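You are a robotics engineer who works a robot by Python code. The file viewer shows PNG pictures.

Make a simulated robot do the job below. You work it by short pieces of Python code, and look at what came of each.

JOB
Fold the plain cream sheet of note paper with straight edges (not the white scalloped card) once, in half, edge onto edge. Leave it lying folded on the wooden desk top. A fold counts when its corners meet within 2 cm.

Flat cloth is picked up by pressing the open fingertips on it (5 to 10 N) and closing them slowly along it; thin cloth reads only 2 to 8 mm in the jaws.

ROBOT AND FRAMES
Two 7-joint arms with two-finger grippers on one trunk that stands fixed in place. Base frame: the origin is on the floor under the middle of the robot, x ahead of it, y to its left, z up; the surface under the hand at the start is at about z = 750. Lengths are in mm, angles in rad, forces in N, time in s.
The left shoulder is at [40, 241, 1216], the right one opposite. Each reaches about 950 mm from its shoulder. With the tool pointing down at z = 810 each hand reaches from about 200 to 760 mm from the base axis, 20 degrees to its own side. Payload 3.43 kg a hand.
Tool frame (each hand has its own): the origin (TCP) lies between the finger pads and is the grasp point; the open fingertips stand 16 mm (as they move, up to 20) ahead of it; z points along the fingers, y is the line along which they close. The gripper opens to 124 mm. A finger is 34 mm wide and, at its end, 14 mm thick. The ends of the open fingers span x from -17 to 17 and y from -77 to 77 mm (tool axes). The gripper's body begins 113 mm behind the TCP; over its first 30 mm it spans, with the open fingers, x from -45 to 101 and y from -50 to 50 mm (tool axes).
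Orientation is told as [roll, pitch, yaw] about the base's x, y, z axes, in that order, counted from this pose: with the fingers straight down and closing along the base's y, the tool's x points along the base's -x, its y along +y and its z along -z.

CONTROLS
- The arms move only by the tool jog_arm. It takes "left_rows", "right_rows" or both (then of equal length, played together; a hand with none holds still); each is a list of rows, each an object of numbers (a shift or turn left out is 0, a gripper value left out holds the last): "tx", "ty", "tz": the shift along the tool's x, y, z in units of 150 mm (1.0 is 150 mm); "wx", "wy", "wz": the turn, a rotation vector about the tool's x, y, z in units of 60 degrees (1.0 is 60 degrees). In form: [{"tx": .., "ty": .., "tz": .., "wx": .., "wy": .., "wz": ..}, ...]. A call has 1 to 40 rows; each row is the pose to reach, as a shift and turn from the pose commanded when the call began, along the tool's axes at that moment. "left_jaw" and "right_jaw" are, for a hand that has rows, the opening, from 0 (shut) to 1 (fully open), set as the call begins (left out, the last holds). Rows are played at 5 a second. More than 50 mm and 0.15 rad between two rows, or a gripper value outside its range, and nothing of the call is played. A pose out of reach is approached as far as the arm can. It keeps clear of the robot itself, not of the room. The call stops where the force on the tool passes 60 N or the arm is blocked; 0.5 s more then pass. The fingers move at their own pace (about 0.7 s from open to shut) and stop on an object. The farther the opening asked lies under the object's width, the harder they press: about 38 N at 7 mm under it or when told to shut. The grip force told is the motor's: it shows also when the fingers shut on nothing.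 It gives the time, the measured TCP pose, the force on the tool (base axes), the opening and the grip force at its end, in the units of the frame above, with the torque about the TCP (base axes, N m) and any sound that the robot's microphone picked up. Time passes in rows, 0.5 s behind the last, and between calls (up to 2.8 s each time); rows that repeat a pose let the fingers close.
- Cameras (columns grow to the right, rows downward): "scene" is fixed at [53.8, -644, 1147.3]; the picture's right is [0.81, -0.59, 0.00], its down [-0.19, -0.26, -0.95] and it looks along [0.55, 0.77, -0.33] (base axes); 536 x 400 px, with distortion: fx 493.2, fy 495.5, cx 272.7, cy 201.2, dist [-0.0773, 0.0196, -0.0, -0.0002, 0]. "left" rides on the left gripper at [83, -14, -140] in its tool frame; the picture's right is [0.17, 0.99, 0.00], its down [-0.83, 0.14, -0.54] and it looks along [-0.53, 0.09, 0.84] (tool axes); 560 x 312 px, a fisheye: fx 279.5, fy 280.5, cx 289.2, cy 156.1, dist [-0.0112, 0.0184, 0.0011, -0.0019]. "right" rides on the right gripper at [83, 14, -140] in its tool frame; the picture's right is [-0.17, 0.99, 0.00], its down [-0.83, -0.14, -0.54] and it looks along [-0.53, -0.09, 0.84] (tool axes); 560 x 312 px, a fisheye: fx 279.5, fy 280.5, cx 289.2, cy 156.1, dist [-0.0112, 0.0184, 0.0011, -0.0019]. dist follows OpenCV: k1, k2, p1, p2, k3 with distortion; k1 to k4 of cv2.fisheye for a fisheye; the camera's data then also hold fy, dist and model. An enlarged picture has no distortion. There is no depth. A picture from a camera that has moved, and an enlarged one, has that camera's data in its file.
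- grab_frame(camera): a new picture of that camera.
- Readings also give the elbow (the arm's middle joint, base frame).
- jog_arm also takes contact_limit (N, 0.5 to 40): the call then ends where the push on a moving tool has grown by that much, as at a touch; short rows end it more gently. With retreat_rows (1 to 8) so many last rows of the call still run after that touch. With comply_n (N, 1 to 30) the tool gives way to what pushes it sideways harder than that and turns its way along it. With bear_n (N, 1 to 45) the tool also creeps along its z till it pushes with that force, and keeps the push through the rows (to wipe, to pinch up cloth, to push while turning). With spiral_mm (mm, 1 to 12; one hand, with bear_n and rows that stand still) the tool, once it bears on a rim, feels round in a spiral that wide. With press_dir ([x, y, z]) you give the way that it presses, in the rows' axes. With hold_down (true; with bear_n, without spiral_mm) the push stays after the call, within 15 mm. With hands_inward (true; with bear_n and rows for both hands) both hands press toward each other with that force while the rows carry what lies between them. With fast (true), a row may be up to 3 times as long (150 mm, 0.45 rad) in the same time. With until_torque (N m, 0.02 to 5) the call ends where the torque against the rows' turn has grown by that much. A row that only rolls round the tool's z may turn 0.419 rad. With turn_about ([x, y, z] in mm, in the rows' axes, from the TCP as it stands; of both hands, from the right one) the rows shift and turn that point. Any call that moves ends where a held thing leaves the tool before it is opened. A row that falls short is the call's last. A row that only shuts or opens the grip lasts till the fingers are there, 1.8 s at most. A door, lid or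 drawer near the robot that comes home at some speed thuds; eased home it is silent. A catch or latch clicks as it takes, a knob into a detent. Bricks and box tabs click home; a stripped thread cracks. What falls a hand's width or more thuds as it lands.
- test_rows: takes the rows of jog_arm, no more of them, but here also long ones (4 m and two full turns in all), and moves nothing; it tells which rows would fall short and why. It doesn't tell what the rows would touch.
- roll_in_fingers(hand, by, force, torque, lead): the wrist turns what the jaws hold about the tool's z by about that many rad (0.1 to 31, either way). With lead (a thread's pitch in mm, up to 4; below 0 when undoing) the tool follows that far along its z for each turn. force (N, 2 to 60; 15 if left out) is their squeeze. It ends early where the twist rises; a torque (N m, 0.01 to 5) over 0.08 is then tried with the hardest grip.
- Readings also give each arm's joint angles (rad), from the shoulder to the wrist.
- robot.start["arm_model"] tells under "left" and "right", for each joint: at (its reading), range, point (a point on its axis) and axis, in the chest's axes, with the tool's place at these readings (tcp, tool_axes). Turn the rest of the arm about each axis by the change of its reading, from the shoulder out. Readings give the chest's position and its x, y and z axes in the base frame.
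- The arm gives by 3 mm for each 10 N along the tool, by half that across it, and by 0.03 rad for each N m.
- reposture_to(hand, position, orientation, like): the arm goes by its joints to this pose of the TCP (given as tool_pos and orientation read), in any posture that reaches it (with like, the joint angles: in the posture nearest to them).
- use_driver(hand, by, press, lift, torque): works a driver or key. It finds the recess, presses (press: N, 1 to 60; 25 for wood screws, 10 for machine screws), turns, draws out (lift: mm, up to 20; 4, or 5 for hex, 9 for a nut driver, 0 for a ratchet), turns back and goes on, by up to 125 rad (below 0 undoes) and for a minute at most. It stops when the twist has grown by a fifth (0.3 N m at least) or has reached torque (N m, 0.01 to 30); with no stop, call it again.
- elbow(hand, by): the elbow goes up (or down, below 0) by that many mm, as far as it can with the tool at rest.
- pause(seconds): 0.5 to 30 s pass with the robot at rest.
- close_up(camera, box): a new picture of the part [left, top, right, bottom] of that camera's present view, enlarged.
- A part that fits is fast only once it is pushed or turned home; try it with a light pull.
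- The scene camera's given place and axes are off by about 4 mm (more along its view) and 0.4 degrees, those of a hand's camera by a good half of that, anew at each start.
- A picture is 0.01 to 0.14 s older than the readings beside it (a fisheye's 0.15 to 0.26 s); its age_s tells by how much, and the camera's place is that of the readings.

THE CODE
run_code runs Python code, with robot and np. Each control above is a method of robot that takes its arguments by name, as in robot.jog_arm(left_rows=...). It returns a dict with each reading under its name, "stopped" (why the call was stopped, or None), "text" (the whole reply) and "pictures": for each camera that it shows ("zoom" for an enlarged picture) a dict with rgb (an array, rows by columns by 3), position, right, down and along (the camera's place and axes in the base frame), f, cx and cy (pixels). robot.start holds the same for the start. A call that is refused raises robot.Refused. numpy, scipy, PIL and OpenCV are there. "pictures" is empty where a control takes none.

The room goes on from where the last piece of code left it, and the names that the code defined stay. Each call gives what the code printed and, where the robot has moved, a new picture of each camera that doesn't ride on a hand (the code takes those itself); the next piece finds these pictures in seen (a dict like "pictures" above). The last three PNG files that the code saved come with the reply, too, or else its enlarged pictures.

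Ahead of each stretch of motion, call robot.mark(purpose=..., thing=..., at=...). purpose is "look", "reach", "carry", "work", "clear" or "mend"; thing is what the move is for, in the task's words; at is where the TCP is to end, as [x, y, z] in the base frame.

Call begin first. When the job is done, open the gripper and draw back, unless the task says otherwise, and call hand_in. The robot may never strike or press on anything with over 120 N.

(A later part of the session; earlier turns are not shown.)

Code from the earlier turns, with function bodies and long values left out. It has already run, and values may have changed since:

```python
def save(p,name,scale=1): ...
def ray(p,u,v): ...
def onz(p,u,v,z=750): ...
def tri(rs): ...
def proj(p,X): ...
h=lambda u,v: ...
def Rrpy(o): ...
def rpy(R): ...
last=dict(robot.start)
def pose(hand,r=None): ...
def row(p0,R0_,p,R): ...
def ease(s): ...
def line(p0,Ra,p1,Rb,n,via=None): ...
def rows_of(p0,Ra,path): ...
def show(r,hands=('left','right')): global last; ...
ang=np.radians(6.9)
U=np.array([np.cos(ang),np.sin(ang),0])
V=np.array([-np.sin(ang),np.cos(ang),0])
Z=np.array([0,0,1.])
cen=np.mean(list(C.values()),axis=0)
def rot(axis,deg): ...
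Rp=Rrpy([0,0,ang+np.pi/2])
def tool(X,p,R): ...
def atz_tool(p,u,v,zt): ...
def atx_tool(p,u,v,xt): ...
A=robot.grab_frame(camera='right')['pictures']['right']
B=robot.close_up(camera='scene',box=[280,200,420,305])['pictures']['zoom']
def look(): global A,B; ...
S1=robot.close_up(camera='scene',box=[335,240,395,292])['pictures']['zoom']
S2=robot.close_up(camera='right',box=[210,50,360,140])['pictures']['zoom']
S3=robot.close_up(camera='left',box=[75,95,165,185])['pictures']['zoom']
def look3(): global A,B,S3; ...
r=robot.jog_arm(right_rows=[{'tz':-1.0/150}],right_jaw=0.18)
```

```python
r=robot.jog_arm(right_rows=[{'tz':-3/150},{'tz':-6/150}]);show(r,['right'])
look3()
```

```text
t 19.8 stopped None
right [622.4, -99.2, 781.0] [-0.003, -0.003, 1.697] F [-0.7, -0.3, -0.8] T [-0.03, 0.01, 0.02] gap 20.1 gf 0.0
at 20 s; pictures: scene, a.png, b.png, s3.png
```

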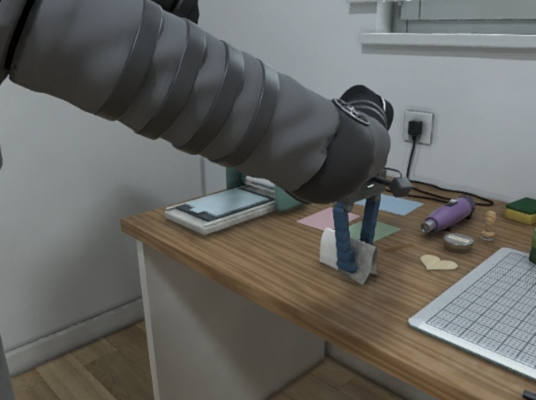

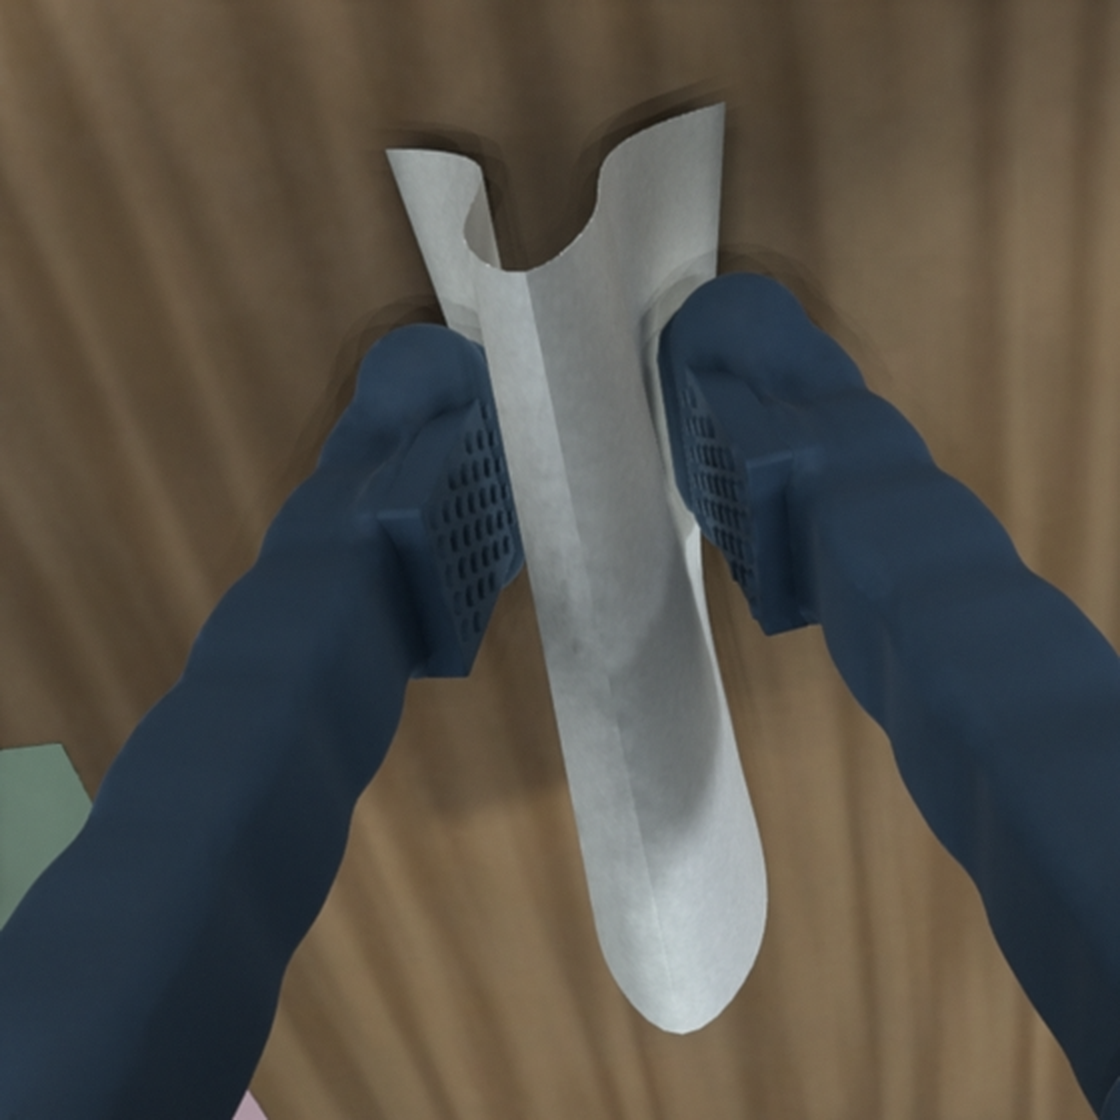

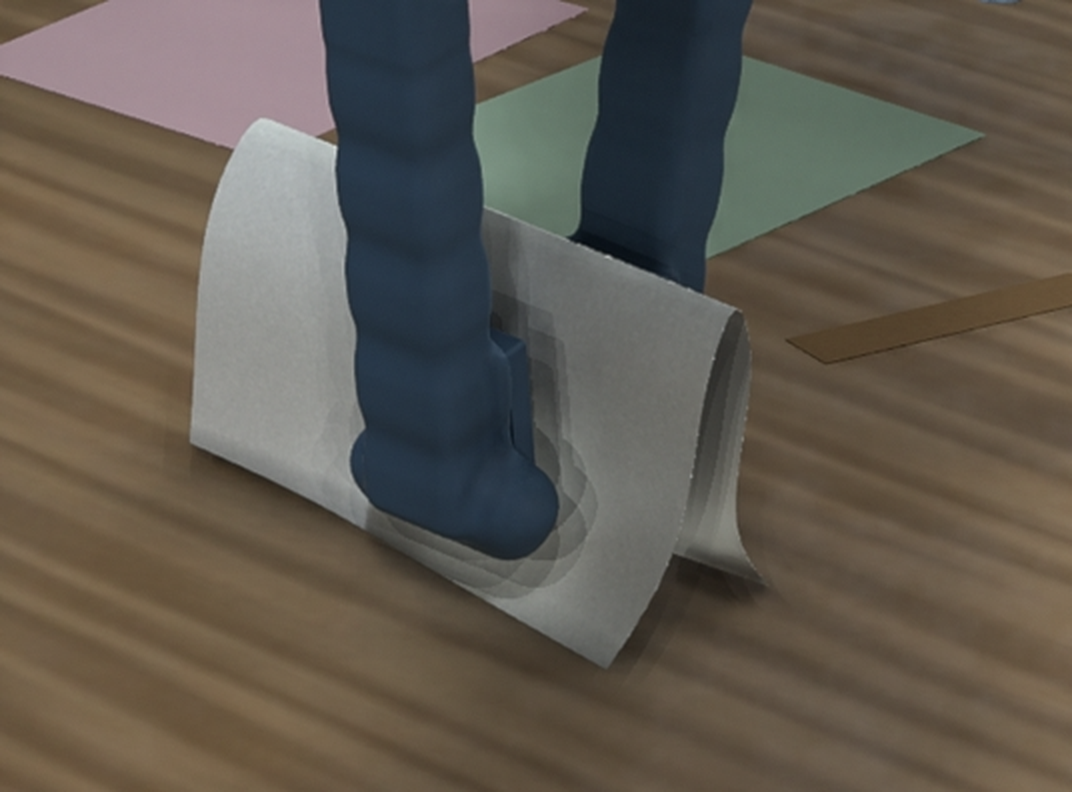

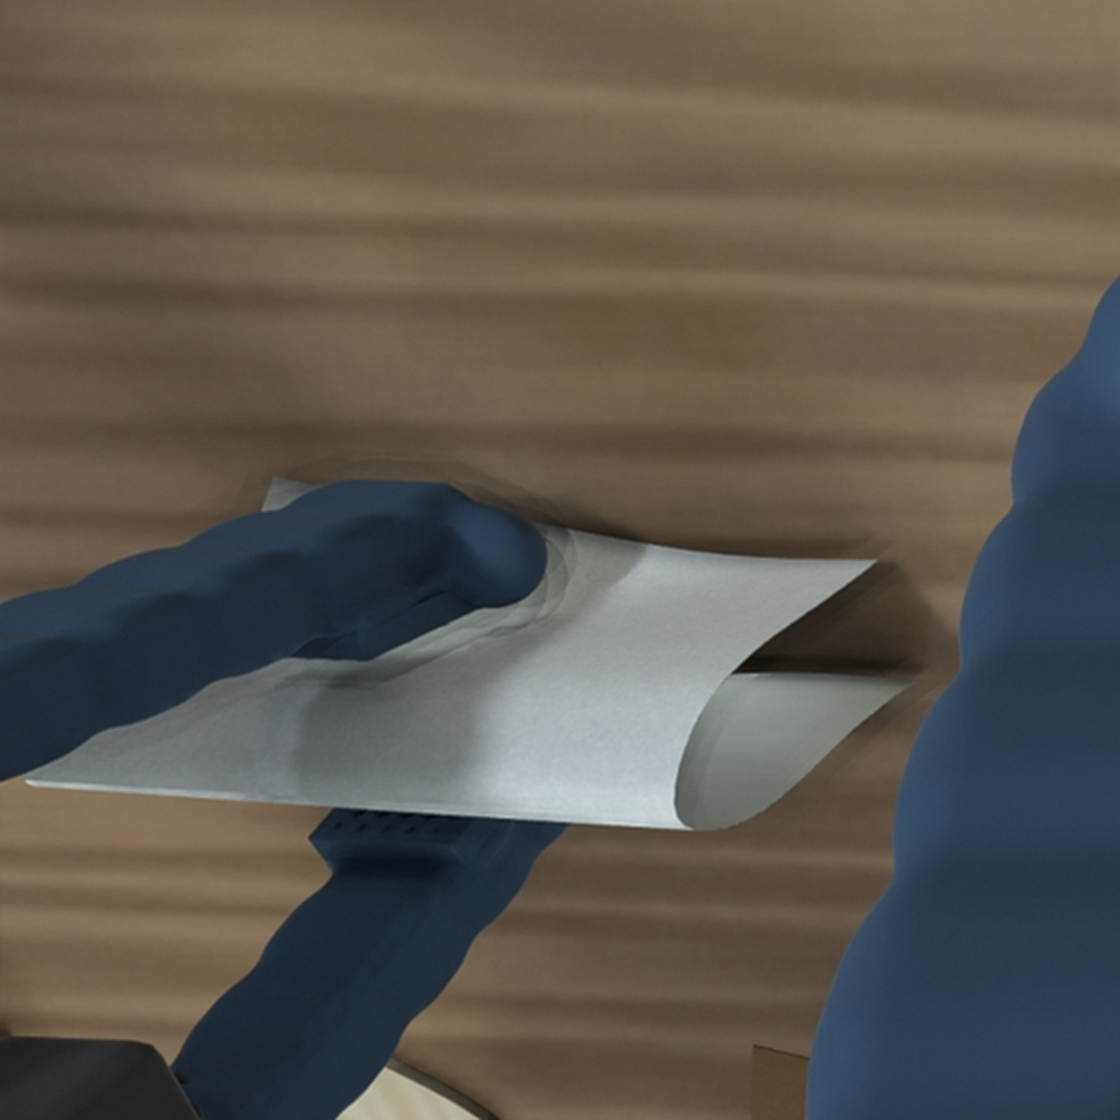

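```python
r=robot.jog_arm(right_rows=[{'tz':0}],right_jaw=0.09);show(r,['right'])
r=robot.jog_arm(right_rows=[{'tz':-1.5/150},{'tz':-3/150}],right_jaw=0.0);show(r,['right'])
look3()
```

```text
t 25.0 stopped None
right [622.3, -99.2, 781.1] [-0.001, -0.003, 1.697] F [0.1, 0.4, 0.1] T [0.0, -0.02, -0.02] gap 10.0 gf 0.0
t 25.9 stopped None
right [622.5, -98.0, 782.2] [-0.001, -0.003, 1.697] F [0.5, -0.2, -0.4] T [-0.01, 0.01, 0.0] gap 1.8 gf 6.3
at 27 s; pictures: scene, a.png, b.png, s3.png
```

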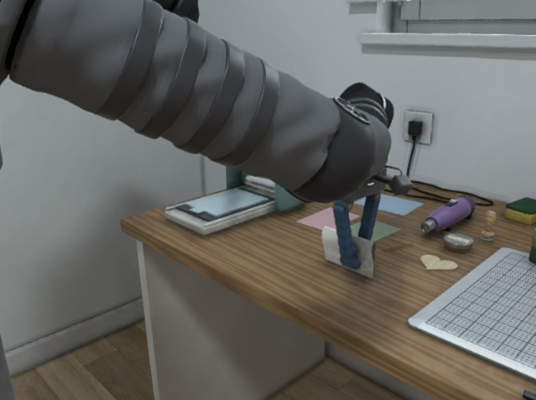

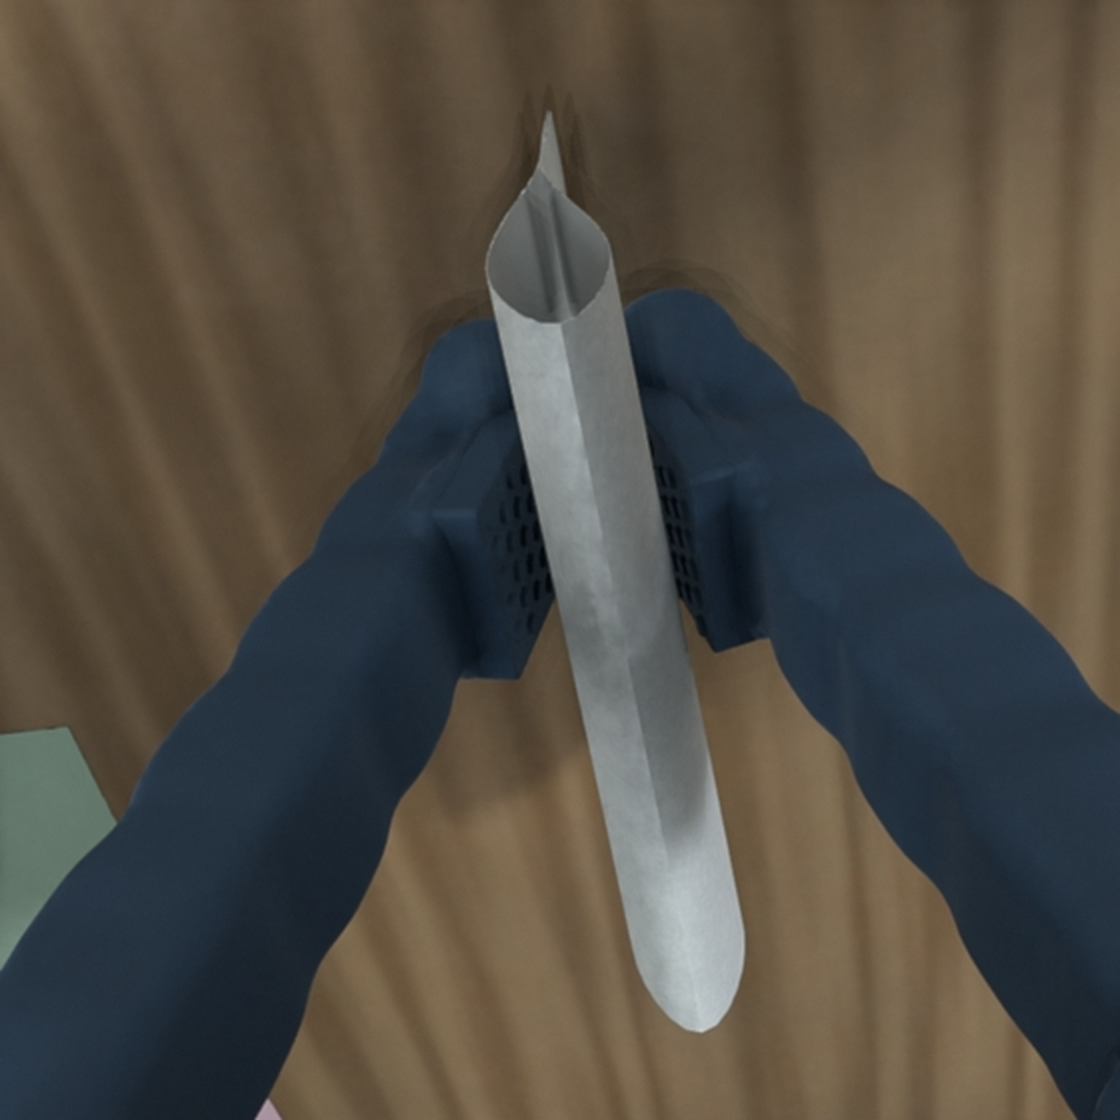

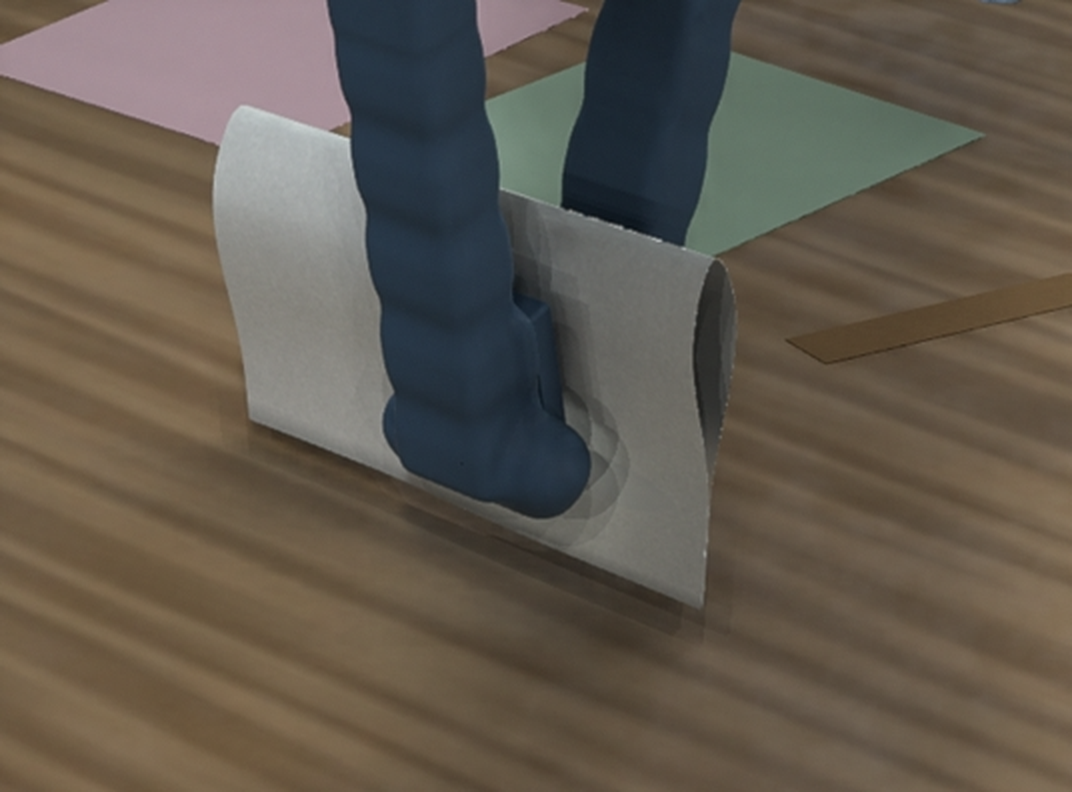

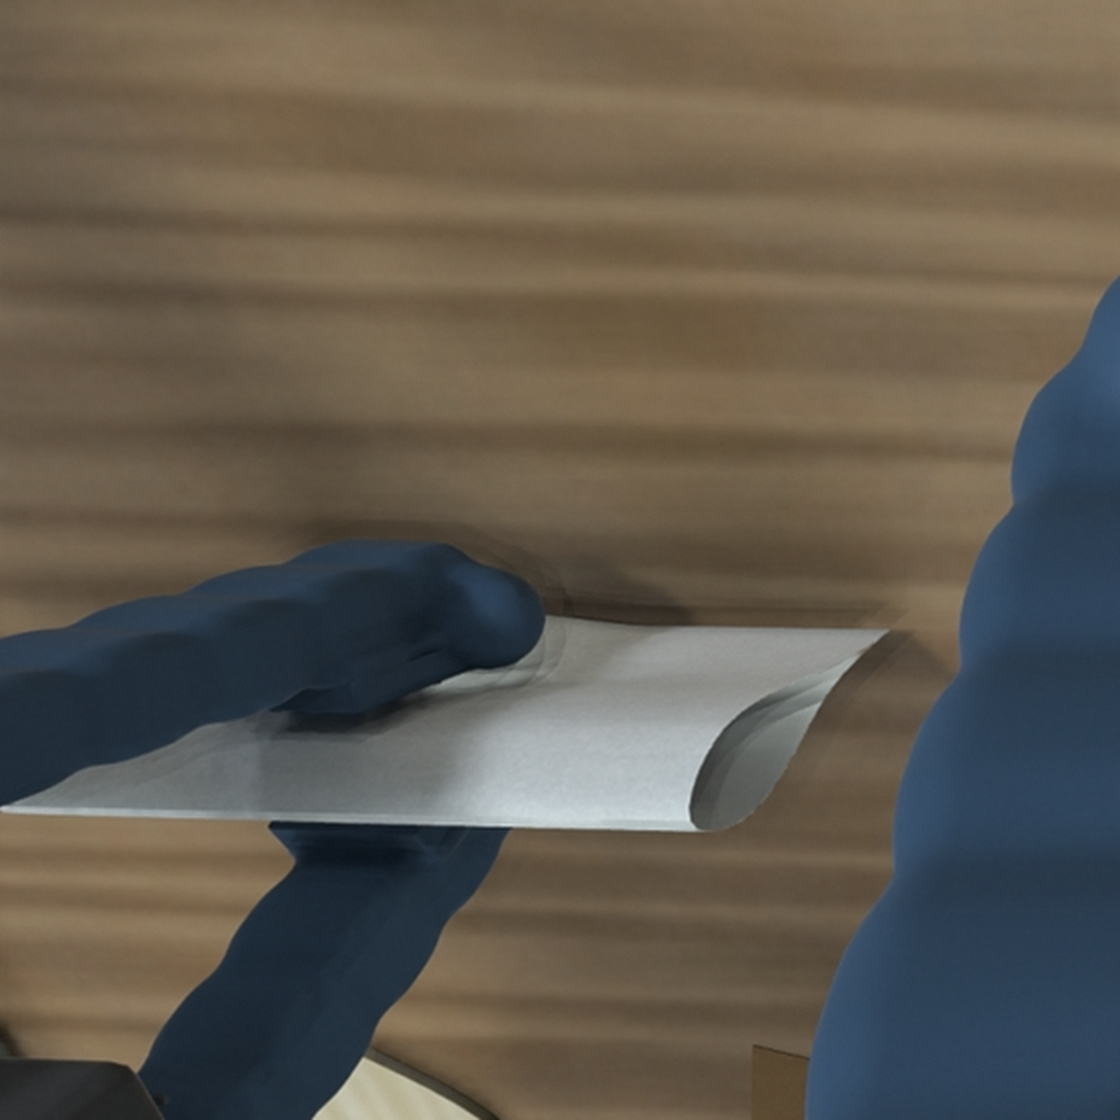

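```python
pR,RR=pose('right')
H={}
for nm,o in {'edgeR':[(B,703,607),(A,548,112)],'edgeL':[(B,249,418),(S3,889,631)],'topR':[(B,716,257),(A,560,323)],'topL':[(B,243,106),(S3,705,829)]}.items():
    x,e=tri([ray(p,*h(u,v)) for p,u,v in o]);H[nm]=tool(x,pR,RR);print(nm,x.round(1),H[nm].round(1),np.round(e,1))
print(last['right_joint angles'],last['right_elbow'])
for tilt in (55,60,65,70):
  for px in (560,590,620):
    Rt=rot(V,-tilt)@Rp
    Pt=cen-15*V+(px-cen[0])*U;Pt[2]=775
    path=line(pR,RR,Pt,Rt,12)
    print(tilt,px,robot.test_rows(right_rows=rows_of(pR,RR,path))['text'])
```

```text
edgeR [ 626.9 -138.9  752.8] [41.2  0.8 29.2] [1.5 1.5]
edgeL [618.4 -31.1 749.2] [-66.8  -4.3  33.2] [0.3 0.3]
topR [ 624.1 -138.5  820.7] [ 40.3   3.4 -38.6] [1.5 1.5]
topL [616.7 -28.6 814.1] [-69.6  -3.  -31.7] [0.5 0.5]
[1.042, 0.251, -1.14, 1.108, 1.609, -1.911, -0.339] [359.9, -305.3, 1041.3]
55 560 every row is in reach
55 590 every row is in reach
55 620 every row is in reach
60 560 every row is in reach
60 590 every row is in reach
60 620 every row is in reach
65 560 every row is in reach
65 590 every row is in reach
65 620 every row is in reach
70 560 every row is in reach
70 590 every row is in reach
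70 620 every row is in reach
at 31 s; pictures: scene
```

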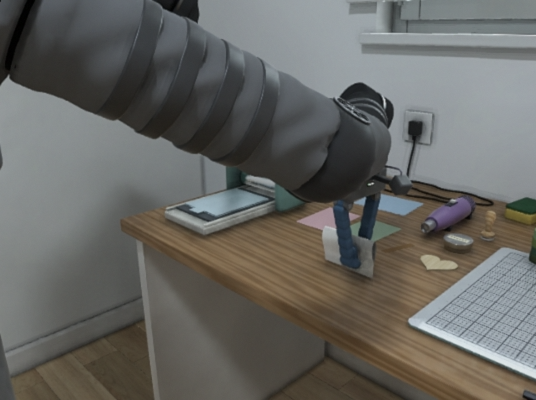

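```python
pR,RR=pose('right');pL,RL=pose('left')
Rt=rot(U,-11)@rot(V,-65)@Rp
Pt=np.array([622,-98,778.])
for k,v in H.items(): print(k,(Pt+Rt@v).round(1))
for nm,v in {'tipL':[-8.5,8.5,9],'tipR':[8.5,8.5,9],'body1':[-45,50,-113],'body2':[45,50,-113],'cam':[101,30,-140]}.items(): print(nm,(Pt+Rt@np.array(v)).round(1))
eL=Pt+Rt@H['edgeL']
RLh=Rrpy([0,0,ang-np.pi/2])
PLh=eL-14*U-18*V;PLh[2]=825
n=16
pathR=line(pR,RR,Pt,Rt,n,via=[622,-98,805])
pathL=line(pL,RL,PLh,RLh,n,via=[590,20,950])
print(PLh)
print(robot.test_rows(right_rows=rows_of(pR,RR,pathR),left_rows=rows_of(pL,RL,pathL))['text'])
PLd=PLh.copy();PLd[2]=769
Rk=rot(V,-45)@Rp
ex=[(Pt,Rt),(Pt-70*U,Rt),(Pt-70*U+30*Z,Rt)]
for v in (40,0,-45):
    q=cen+v*V+(650-70-cen[0])*U-4*U;q[2]=772;ex.append((q,Rk))
print(robot.test_rows(right_rows=rows_of(pR,RR,pathR+ex),left_rows=rows_of(pL,RL,pathL+[(PLd,RLh)]*len(ex)))['text'])
look3()
```

```text
edgeR [ 653.1 -137.5  773. ]
edgeL [646.1 -31.  755.3]
topR [ 590.2 -139.2  798.7]
topL [586.2 -30.4 780.5]
tipL [625.8 -91.3 765.1]
tipR [ 627.8 -107.9  768.3]
body1 [494.  -68.5 771.8]
body2 [ 504.6 -156.2  789. ]
cam [ 494.6 -207.1  828.7]
[634.33468734 -50.51157157 825.        ]
every row is in reach
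every row is in reach
at 36 s; pictures: scene, a.png, b.png, s3.png
```

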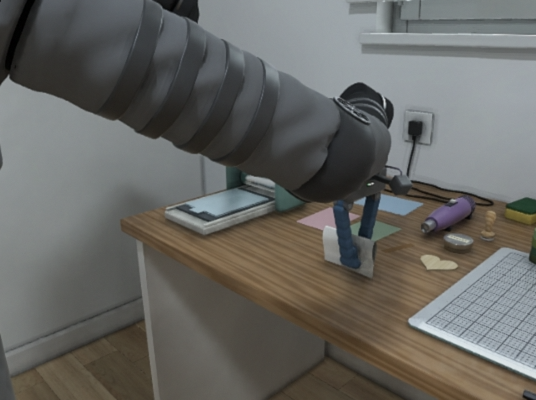

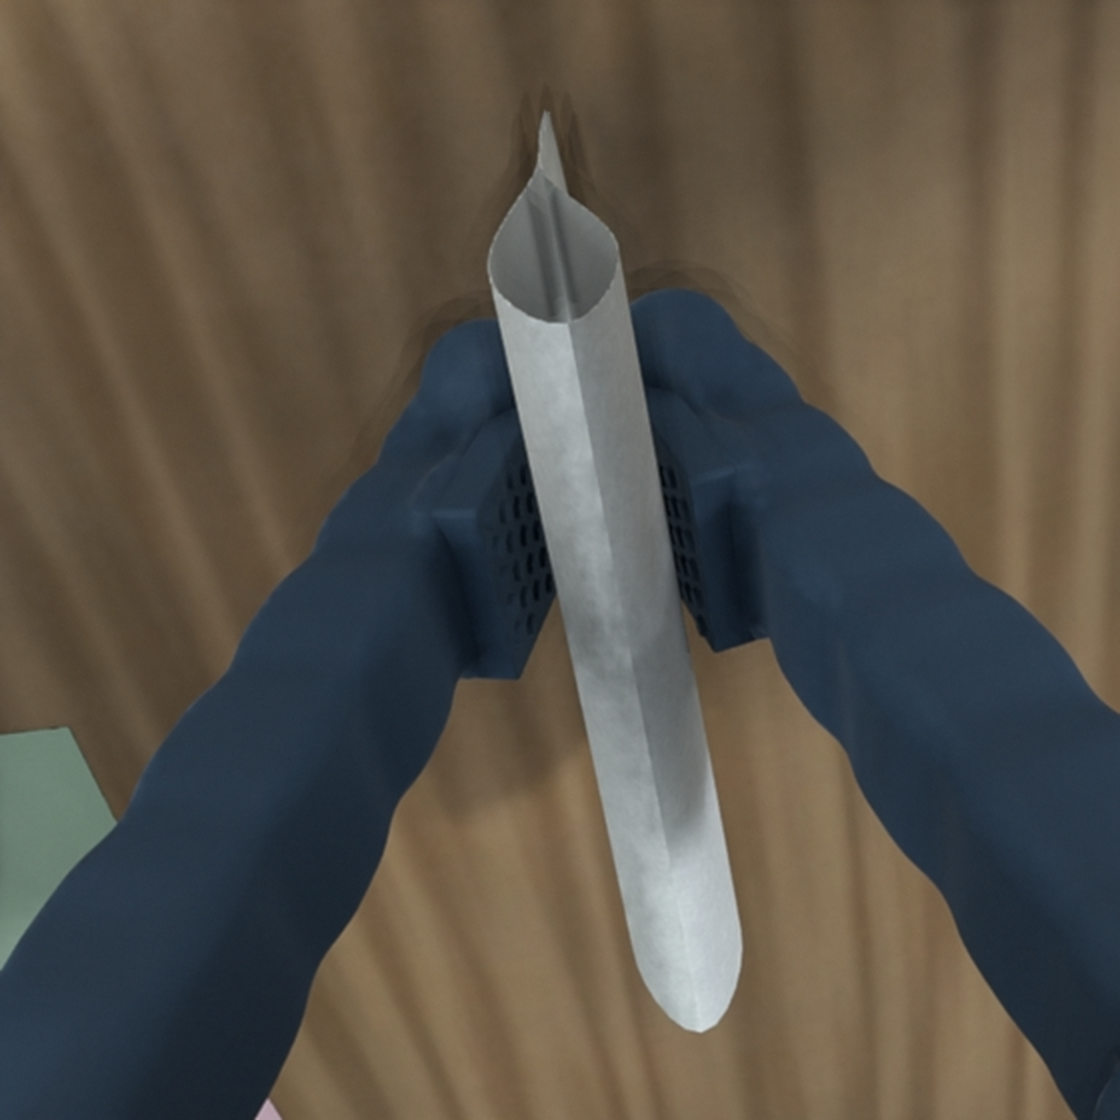

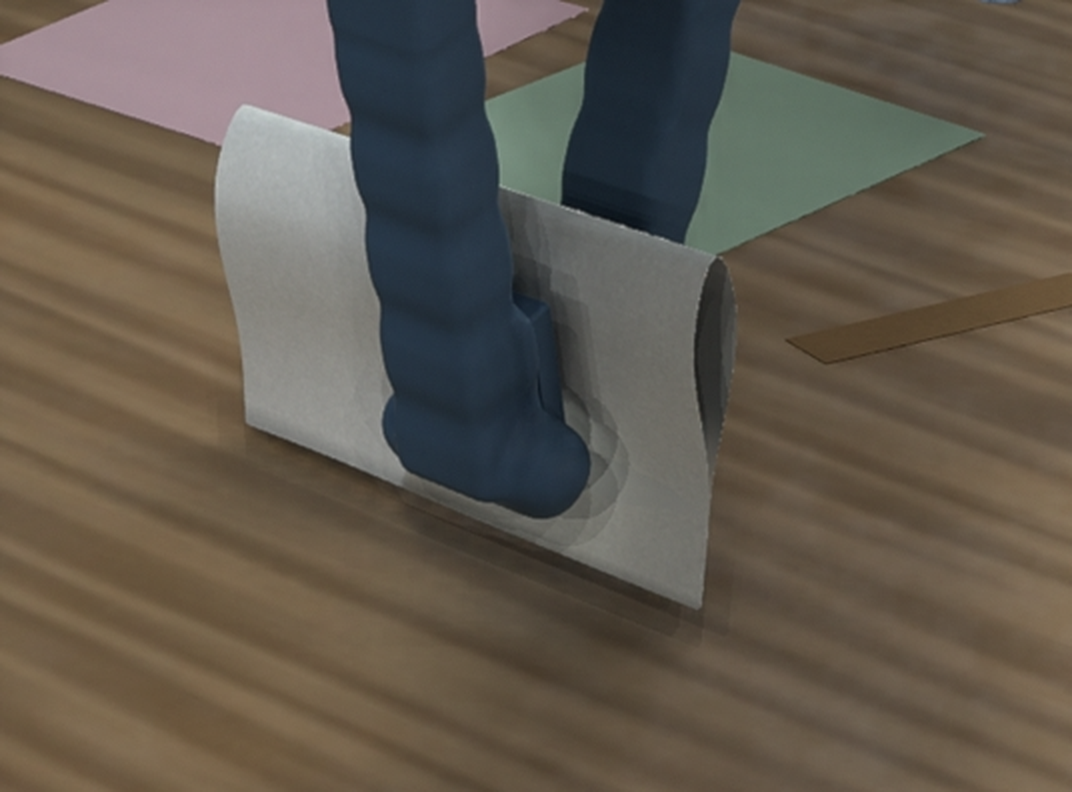

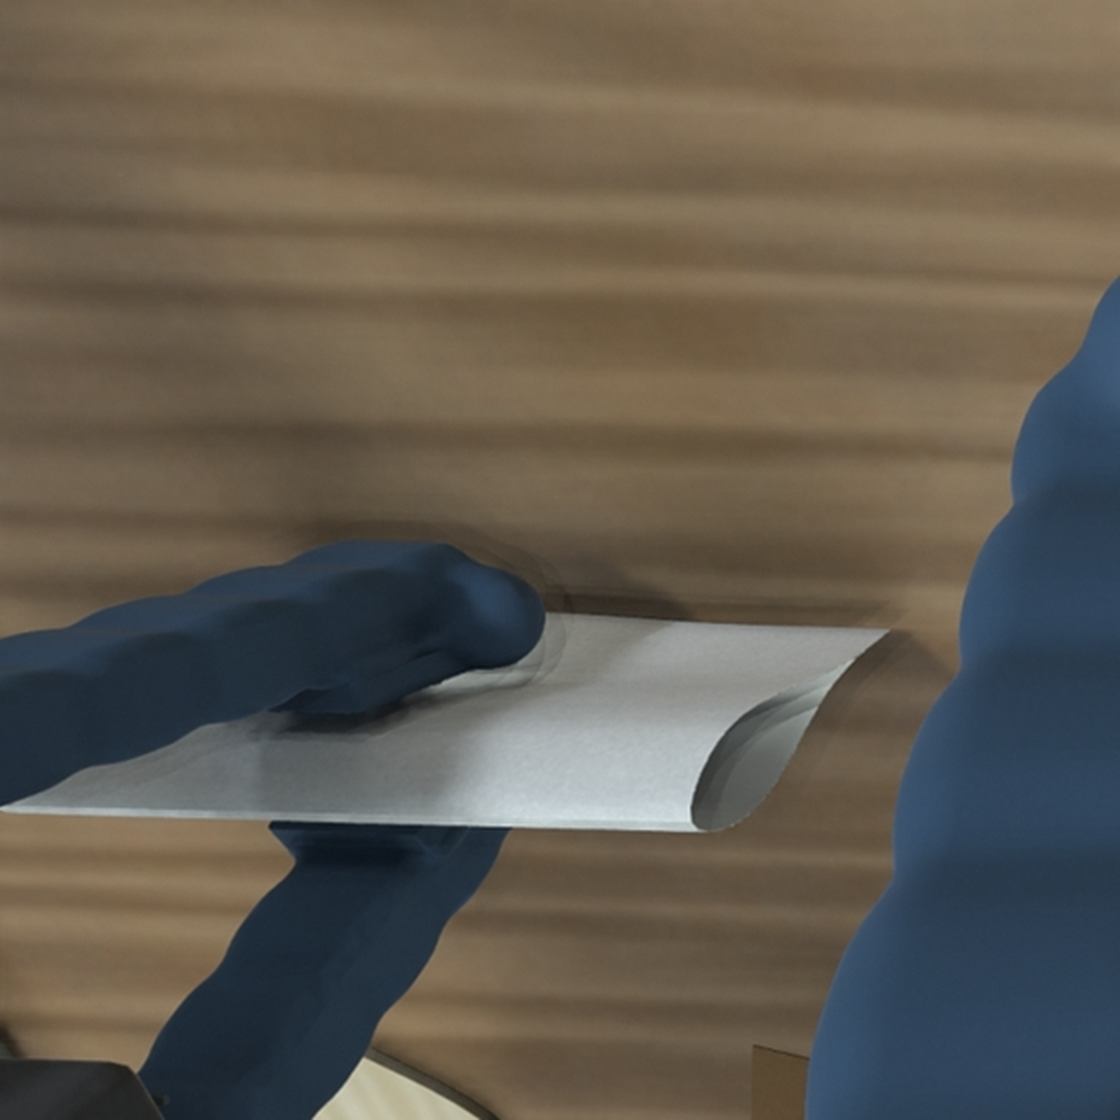

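```python
robot.mark(purpose='carry',thing='cream sheet of note paper',at=Pt.round(0).tolist())
PLh[2]=815
pathL=line(pL,RL,PLh,RLh,n,via=[590,20,950])
r=robot.jog_arm(right_rows=rows_of(pR,RR,pathR),left_rows=rows_of(pL,RL,pathL),left_jaw=0.0);show(r)
def look4(sbox=[290,215,410,305]):
    global A,B,S3
    A=robot.grab_frame(camera='right')['pictures']['right'];save(A,'a.png',2)
    B=robot.close_up(camera='scene',box=sbox)['pictures']['zoom'];save(B,'b.png',2)
    S3=robot.grab_frame(camera='left')['pictures']['left'];save(S3,'s3.png',2)
look4()
```

```text
t 39.7 stopped None
left [634.7, -53.1, 814.9] [-0.003, -0.006, -1.447] F [0.3, -0.1, 0.0] T [0.02, 0.0, -0.01] gap 0.2 gf 35.6
right [620.2, -98.4, 780.8] [-1.13, 0.192, 1.69] F [0.4, -0.8, 0.1] T [0.03, -0.02, 0.01] gap 1.8 gf 7.1
at 41 s; pictures: scene, a.png, b.png, s3.png
```

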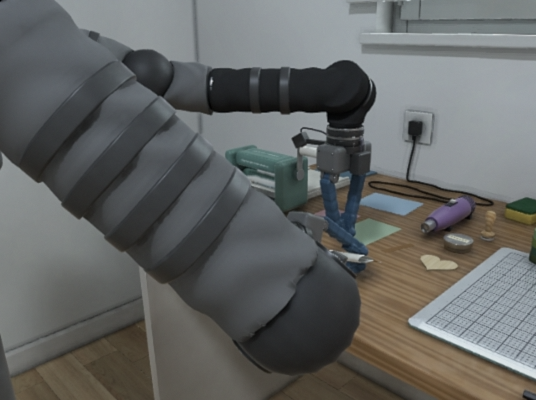

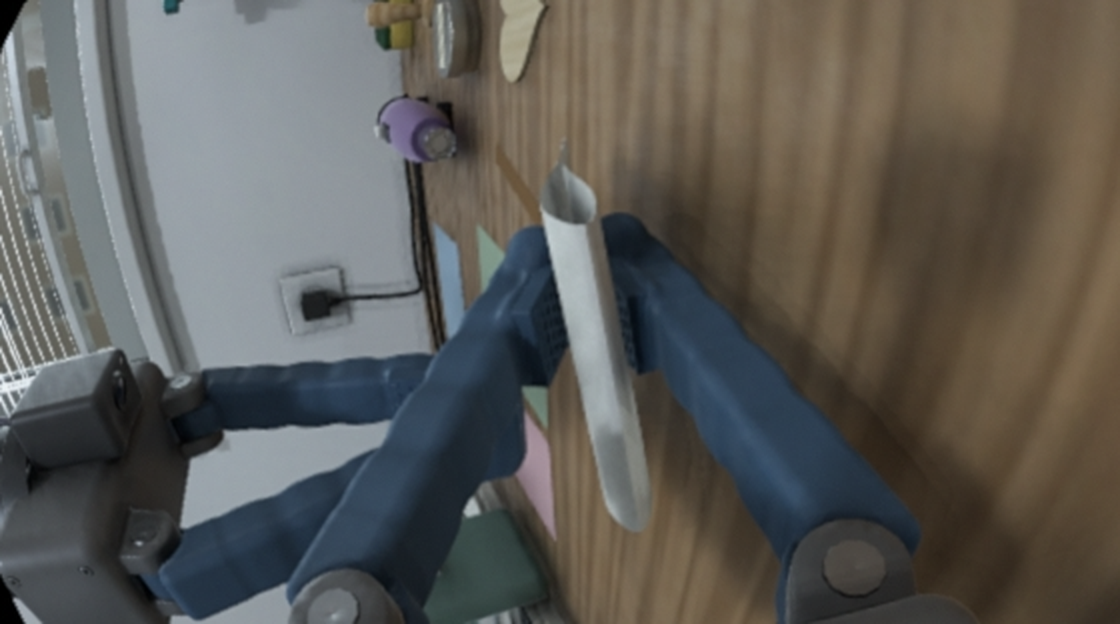

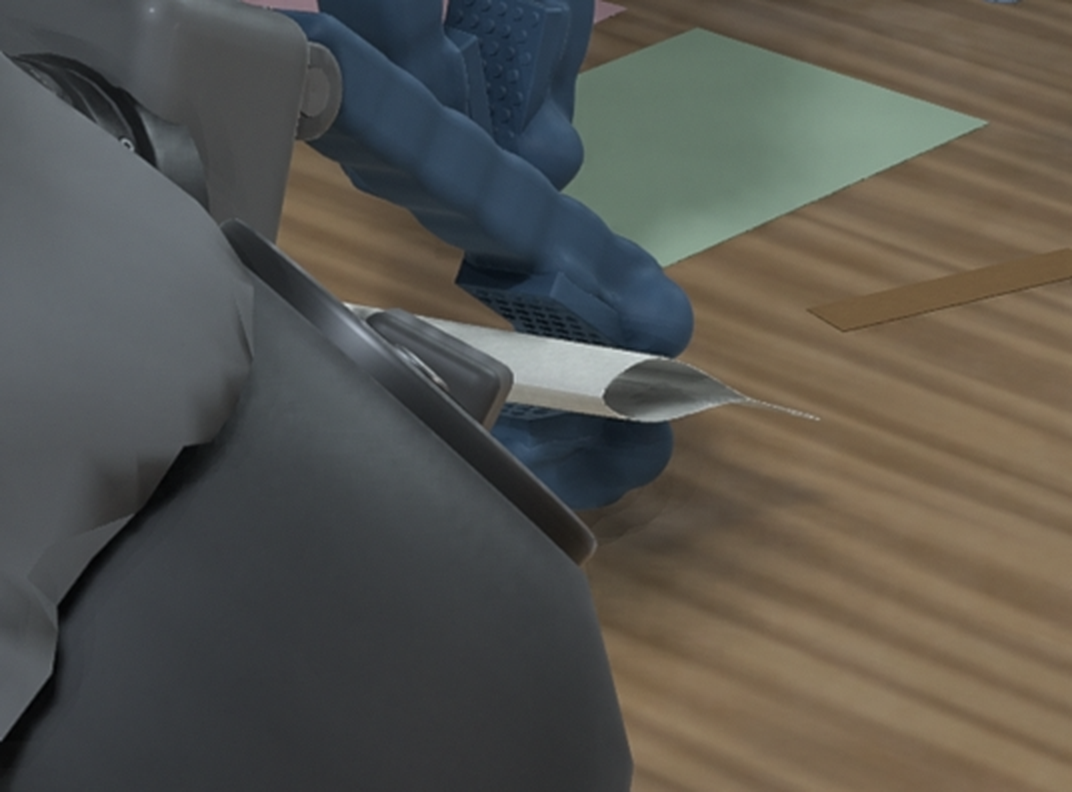

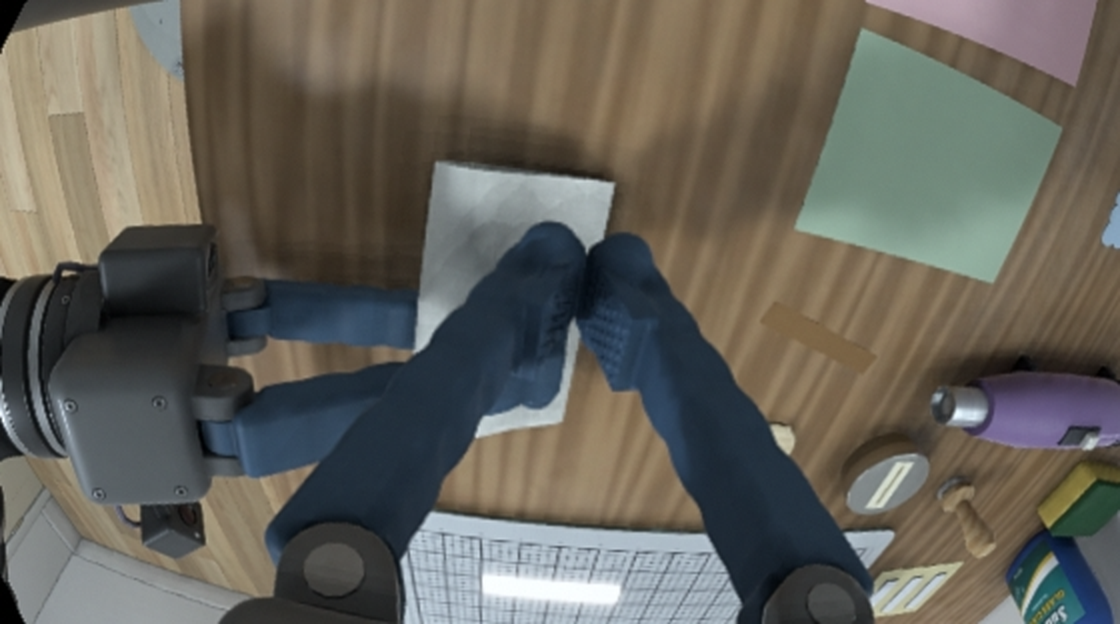

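```python
pR,RR=pose('right');pL,RL=pose('left')
for k,v in H.items():
    X=pR+RR@v;print(k,X.round(1),(proj(S3,X)*2).round(0))
print(tri([ray(B,*h(819,419)),ray(A,*h(565,138)),ray(S3,*h(562,422))]))
for z in (752,757,762): print(z,onz(S3,*h(615,183),z).round(1),onz(S3,*h(436,161),z+25).round(1))
print(tri([ray(A,*h(630,530)),ray(S3,*h(436,161))]))
print('tips mid',[tool(onz(S3,*h(u,v),pL[2]-9),pL,RL).round(1) for u,v in ((553,252),(620,264))])
print('green corner',onz(S3,*h(795,229),748.5))
S2=robot.close_up(camera='left',box=[190,60,340,230])['pictures']['zoom'];save(S2,'s2.png',2)
print(last['right_joint angles'],last['right_elbow'],last['left_joint angles'],last['left_elbow'])
```

```text
edgeR [ 651.2 -138.   775.7] [556. 421.]
edgeL [644.3 -31.4 758. ] [617. 179.]
topR [ 588.4 -139.5  801.6] [403. 433.]
topL [584.5 -30.7 783.5] [444. 155.]
(array([ 652.90447918, -136.95250583,  773.71100783]), [1.079142294148548, 1.981511360921879, 1.8083801543611109])
752 [644.9 -35.  752. ] [580.9 -35.6 777. ]
757 [644.  -33.4 757. ] [581.8 -33.8 782. ]
762 [643.2 -31.8 762. ] [582.6 -31.9 787. ]
(array([580.3152527 , -34.99501795, 777.69759009]), [0.8224638867527693, 0.8224638867529003])
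tips mid [array([10.9, -8.3,  9. ]), array([10.3, 12.1,  8.9])]
green corner [724.38398039 -30.98112298 748.5       ]
[0.67, 0.52, -1.365, 1.707, -0.026, -1.312, 0.124] [252.2, -398.6, 956.8] [1.138, -0.169, -1.04, 0.675, 1.463, -1.909, -0.108] [368.6, 155.6, 1078.7]
at 44 s; pictures: s2.png
```

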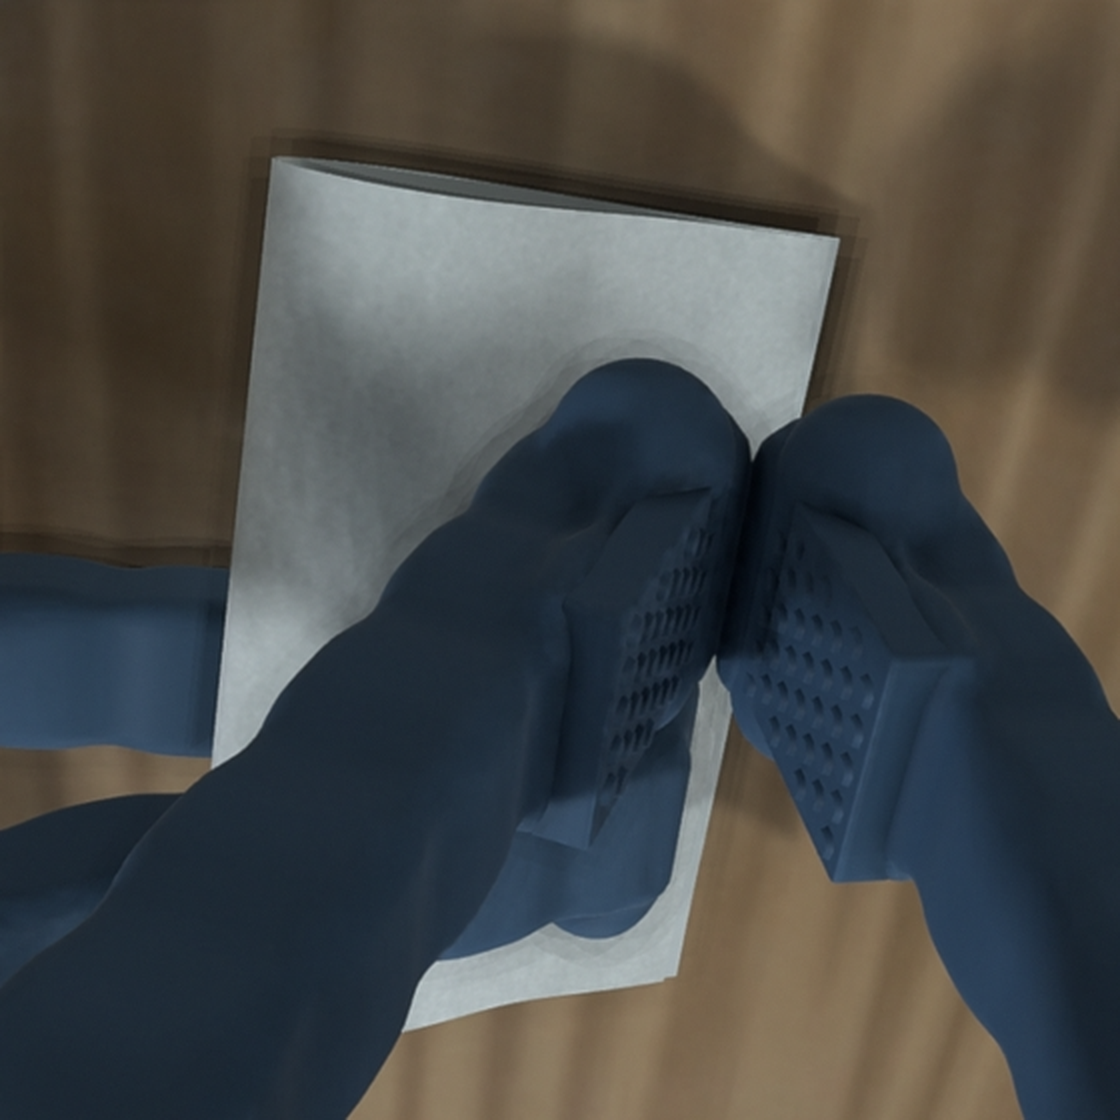

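```python
PLp=np.array([641.,-45.5,772.5])
robot.mark(purpose='work',thing='cream sheet of note paper: hold its edges down',at=[641,-46,771])
n=6
r=robot.jog_arm(left_rows=rows_of(pL,RL,line(pL,RL,PLp,RLh,n)),right_rows=rows_of(pR,RR,line(pR,RR,pR-3*Z,RR,n)));show(r)
r=robot.jog_arm(left_rows=[{'tz':0}]*4,bear_n=10,hold_down=True);show(r)
look4()
S2=robot.close_up(camera='left',box=[170,70,340,240])['pictures']['zoom'];save(S2,'s3.png',2)
```

```text
t 45.6 stopped None
left [642.5, -45.2, 773.6] [0.005, 0.001, -1.455] F [-0.5, -0.1, -0.6] T [-0.02, 0.01, 0.02] gap 0.2 gf 35.2
right [621.1, -98.7, 777.4] [-1.13, 0.192, 1.69] F [-1.0, 0.3, 0.3] T [0.01, -0.01, 0.01] gap 1.8 gf 6.8
t 46.9 stopped None
left [641.4, -45.5, 766.3] [0.004, -0.004, -1.458] F [-2.5, -0.6, 11.3] T [-0.08, 0.09, -0.01] gap 0.2 gf 35.8
right [621.2, -98.4, 776.9] [-1.13, 0.192, 1.69] F [0.8, 2.9, -2.5] T [0.0, -0.01, -0.02] gap 1.8 gf 6.8
at 47 s; pictures: scene, a.png, b.png, s3.png
```

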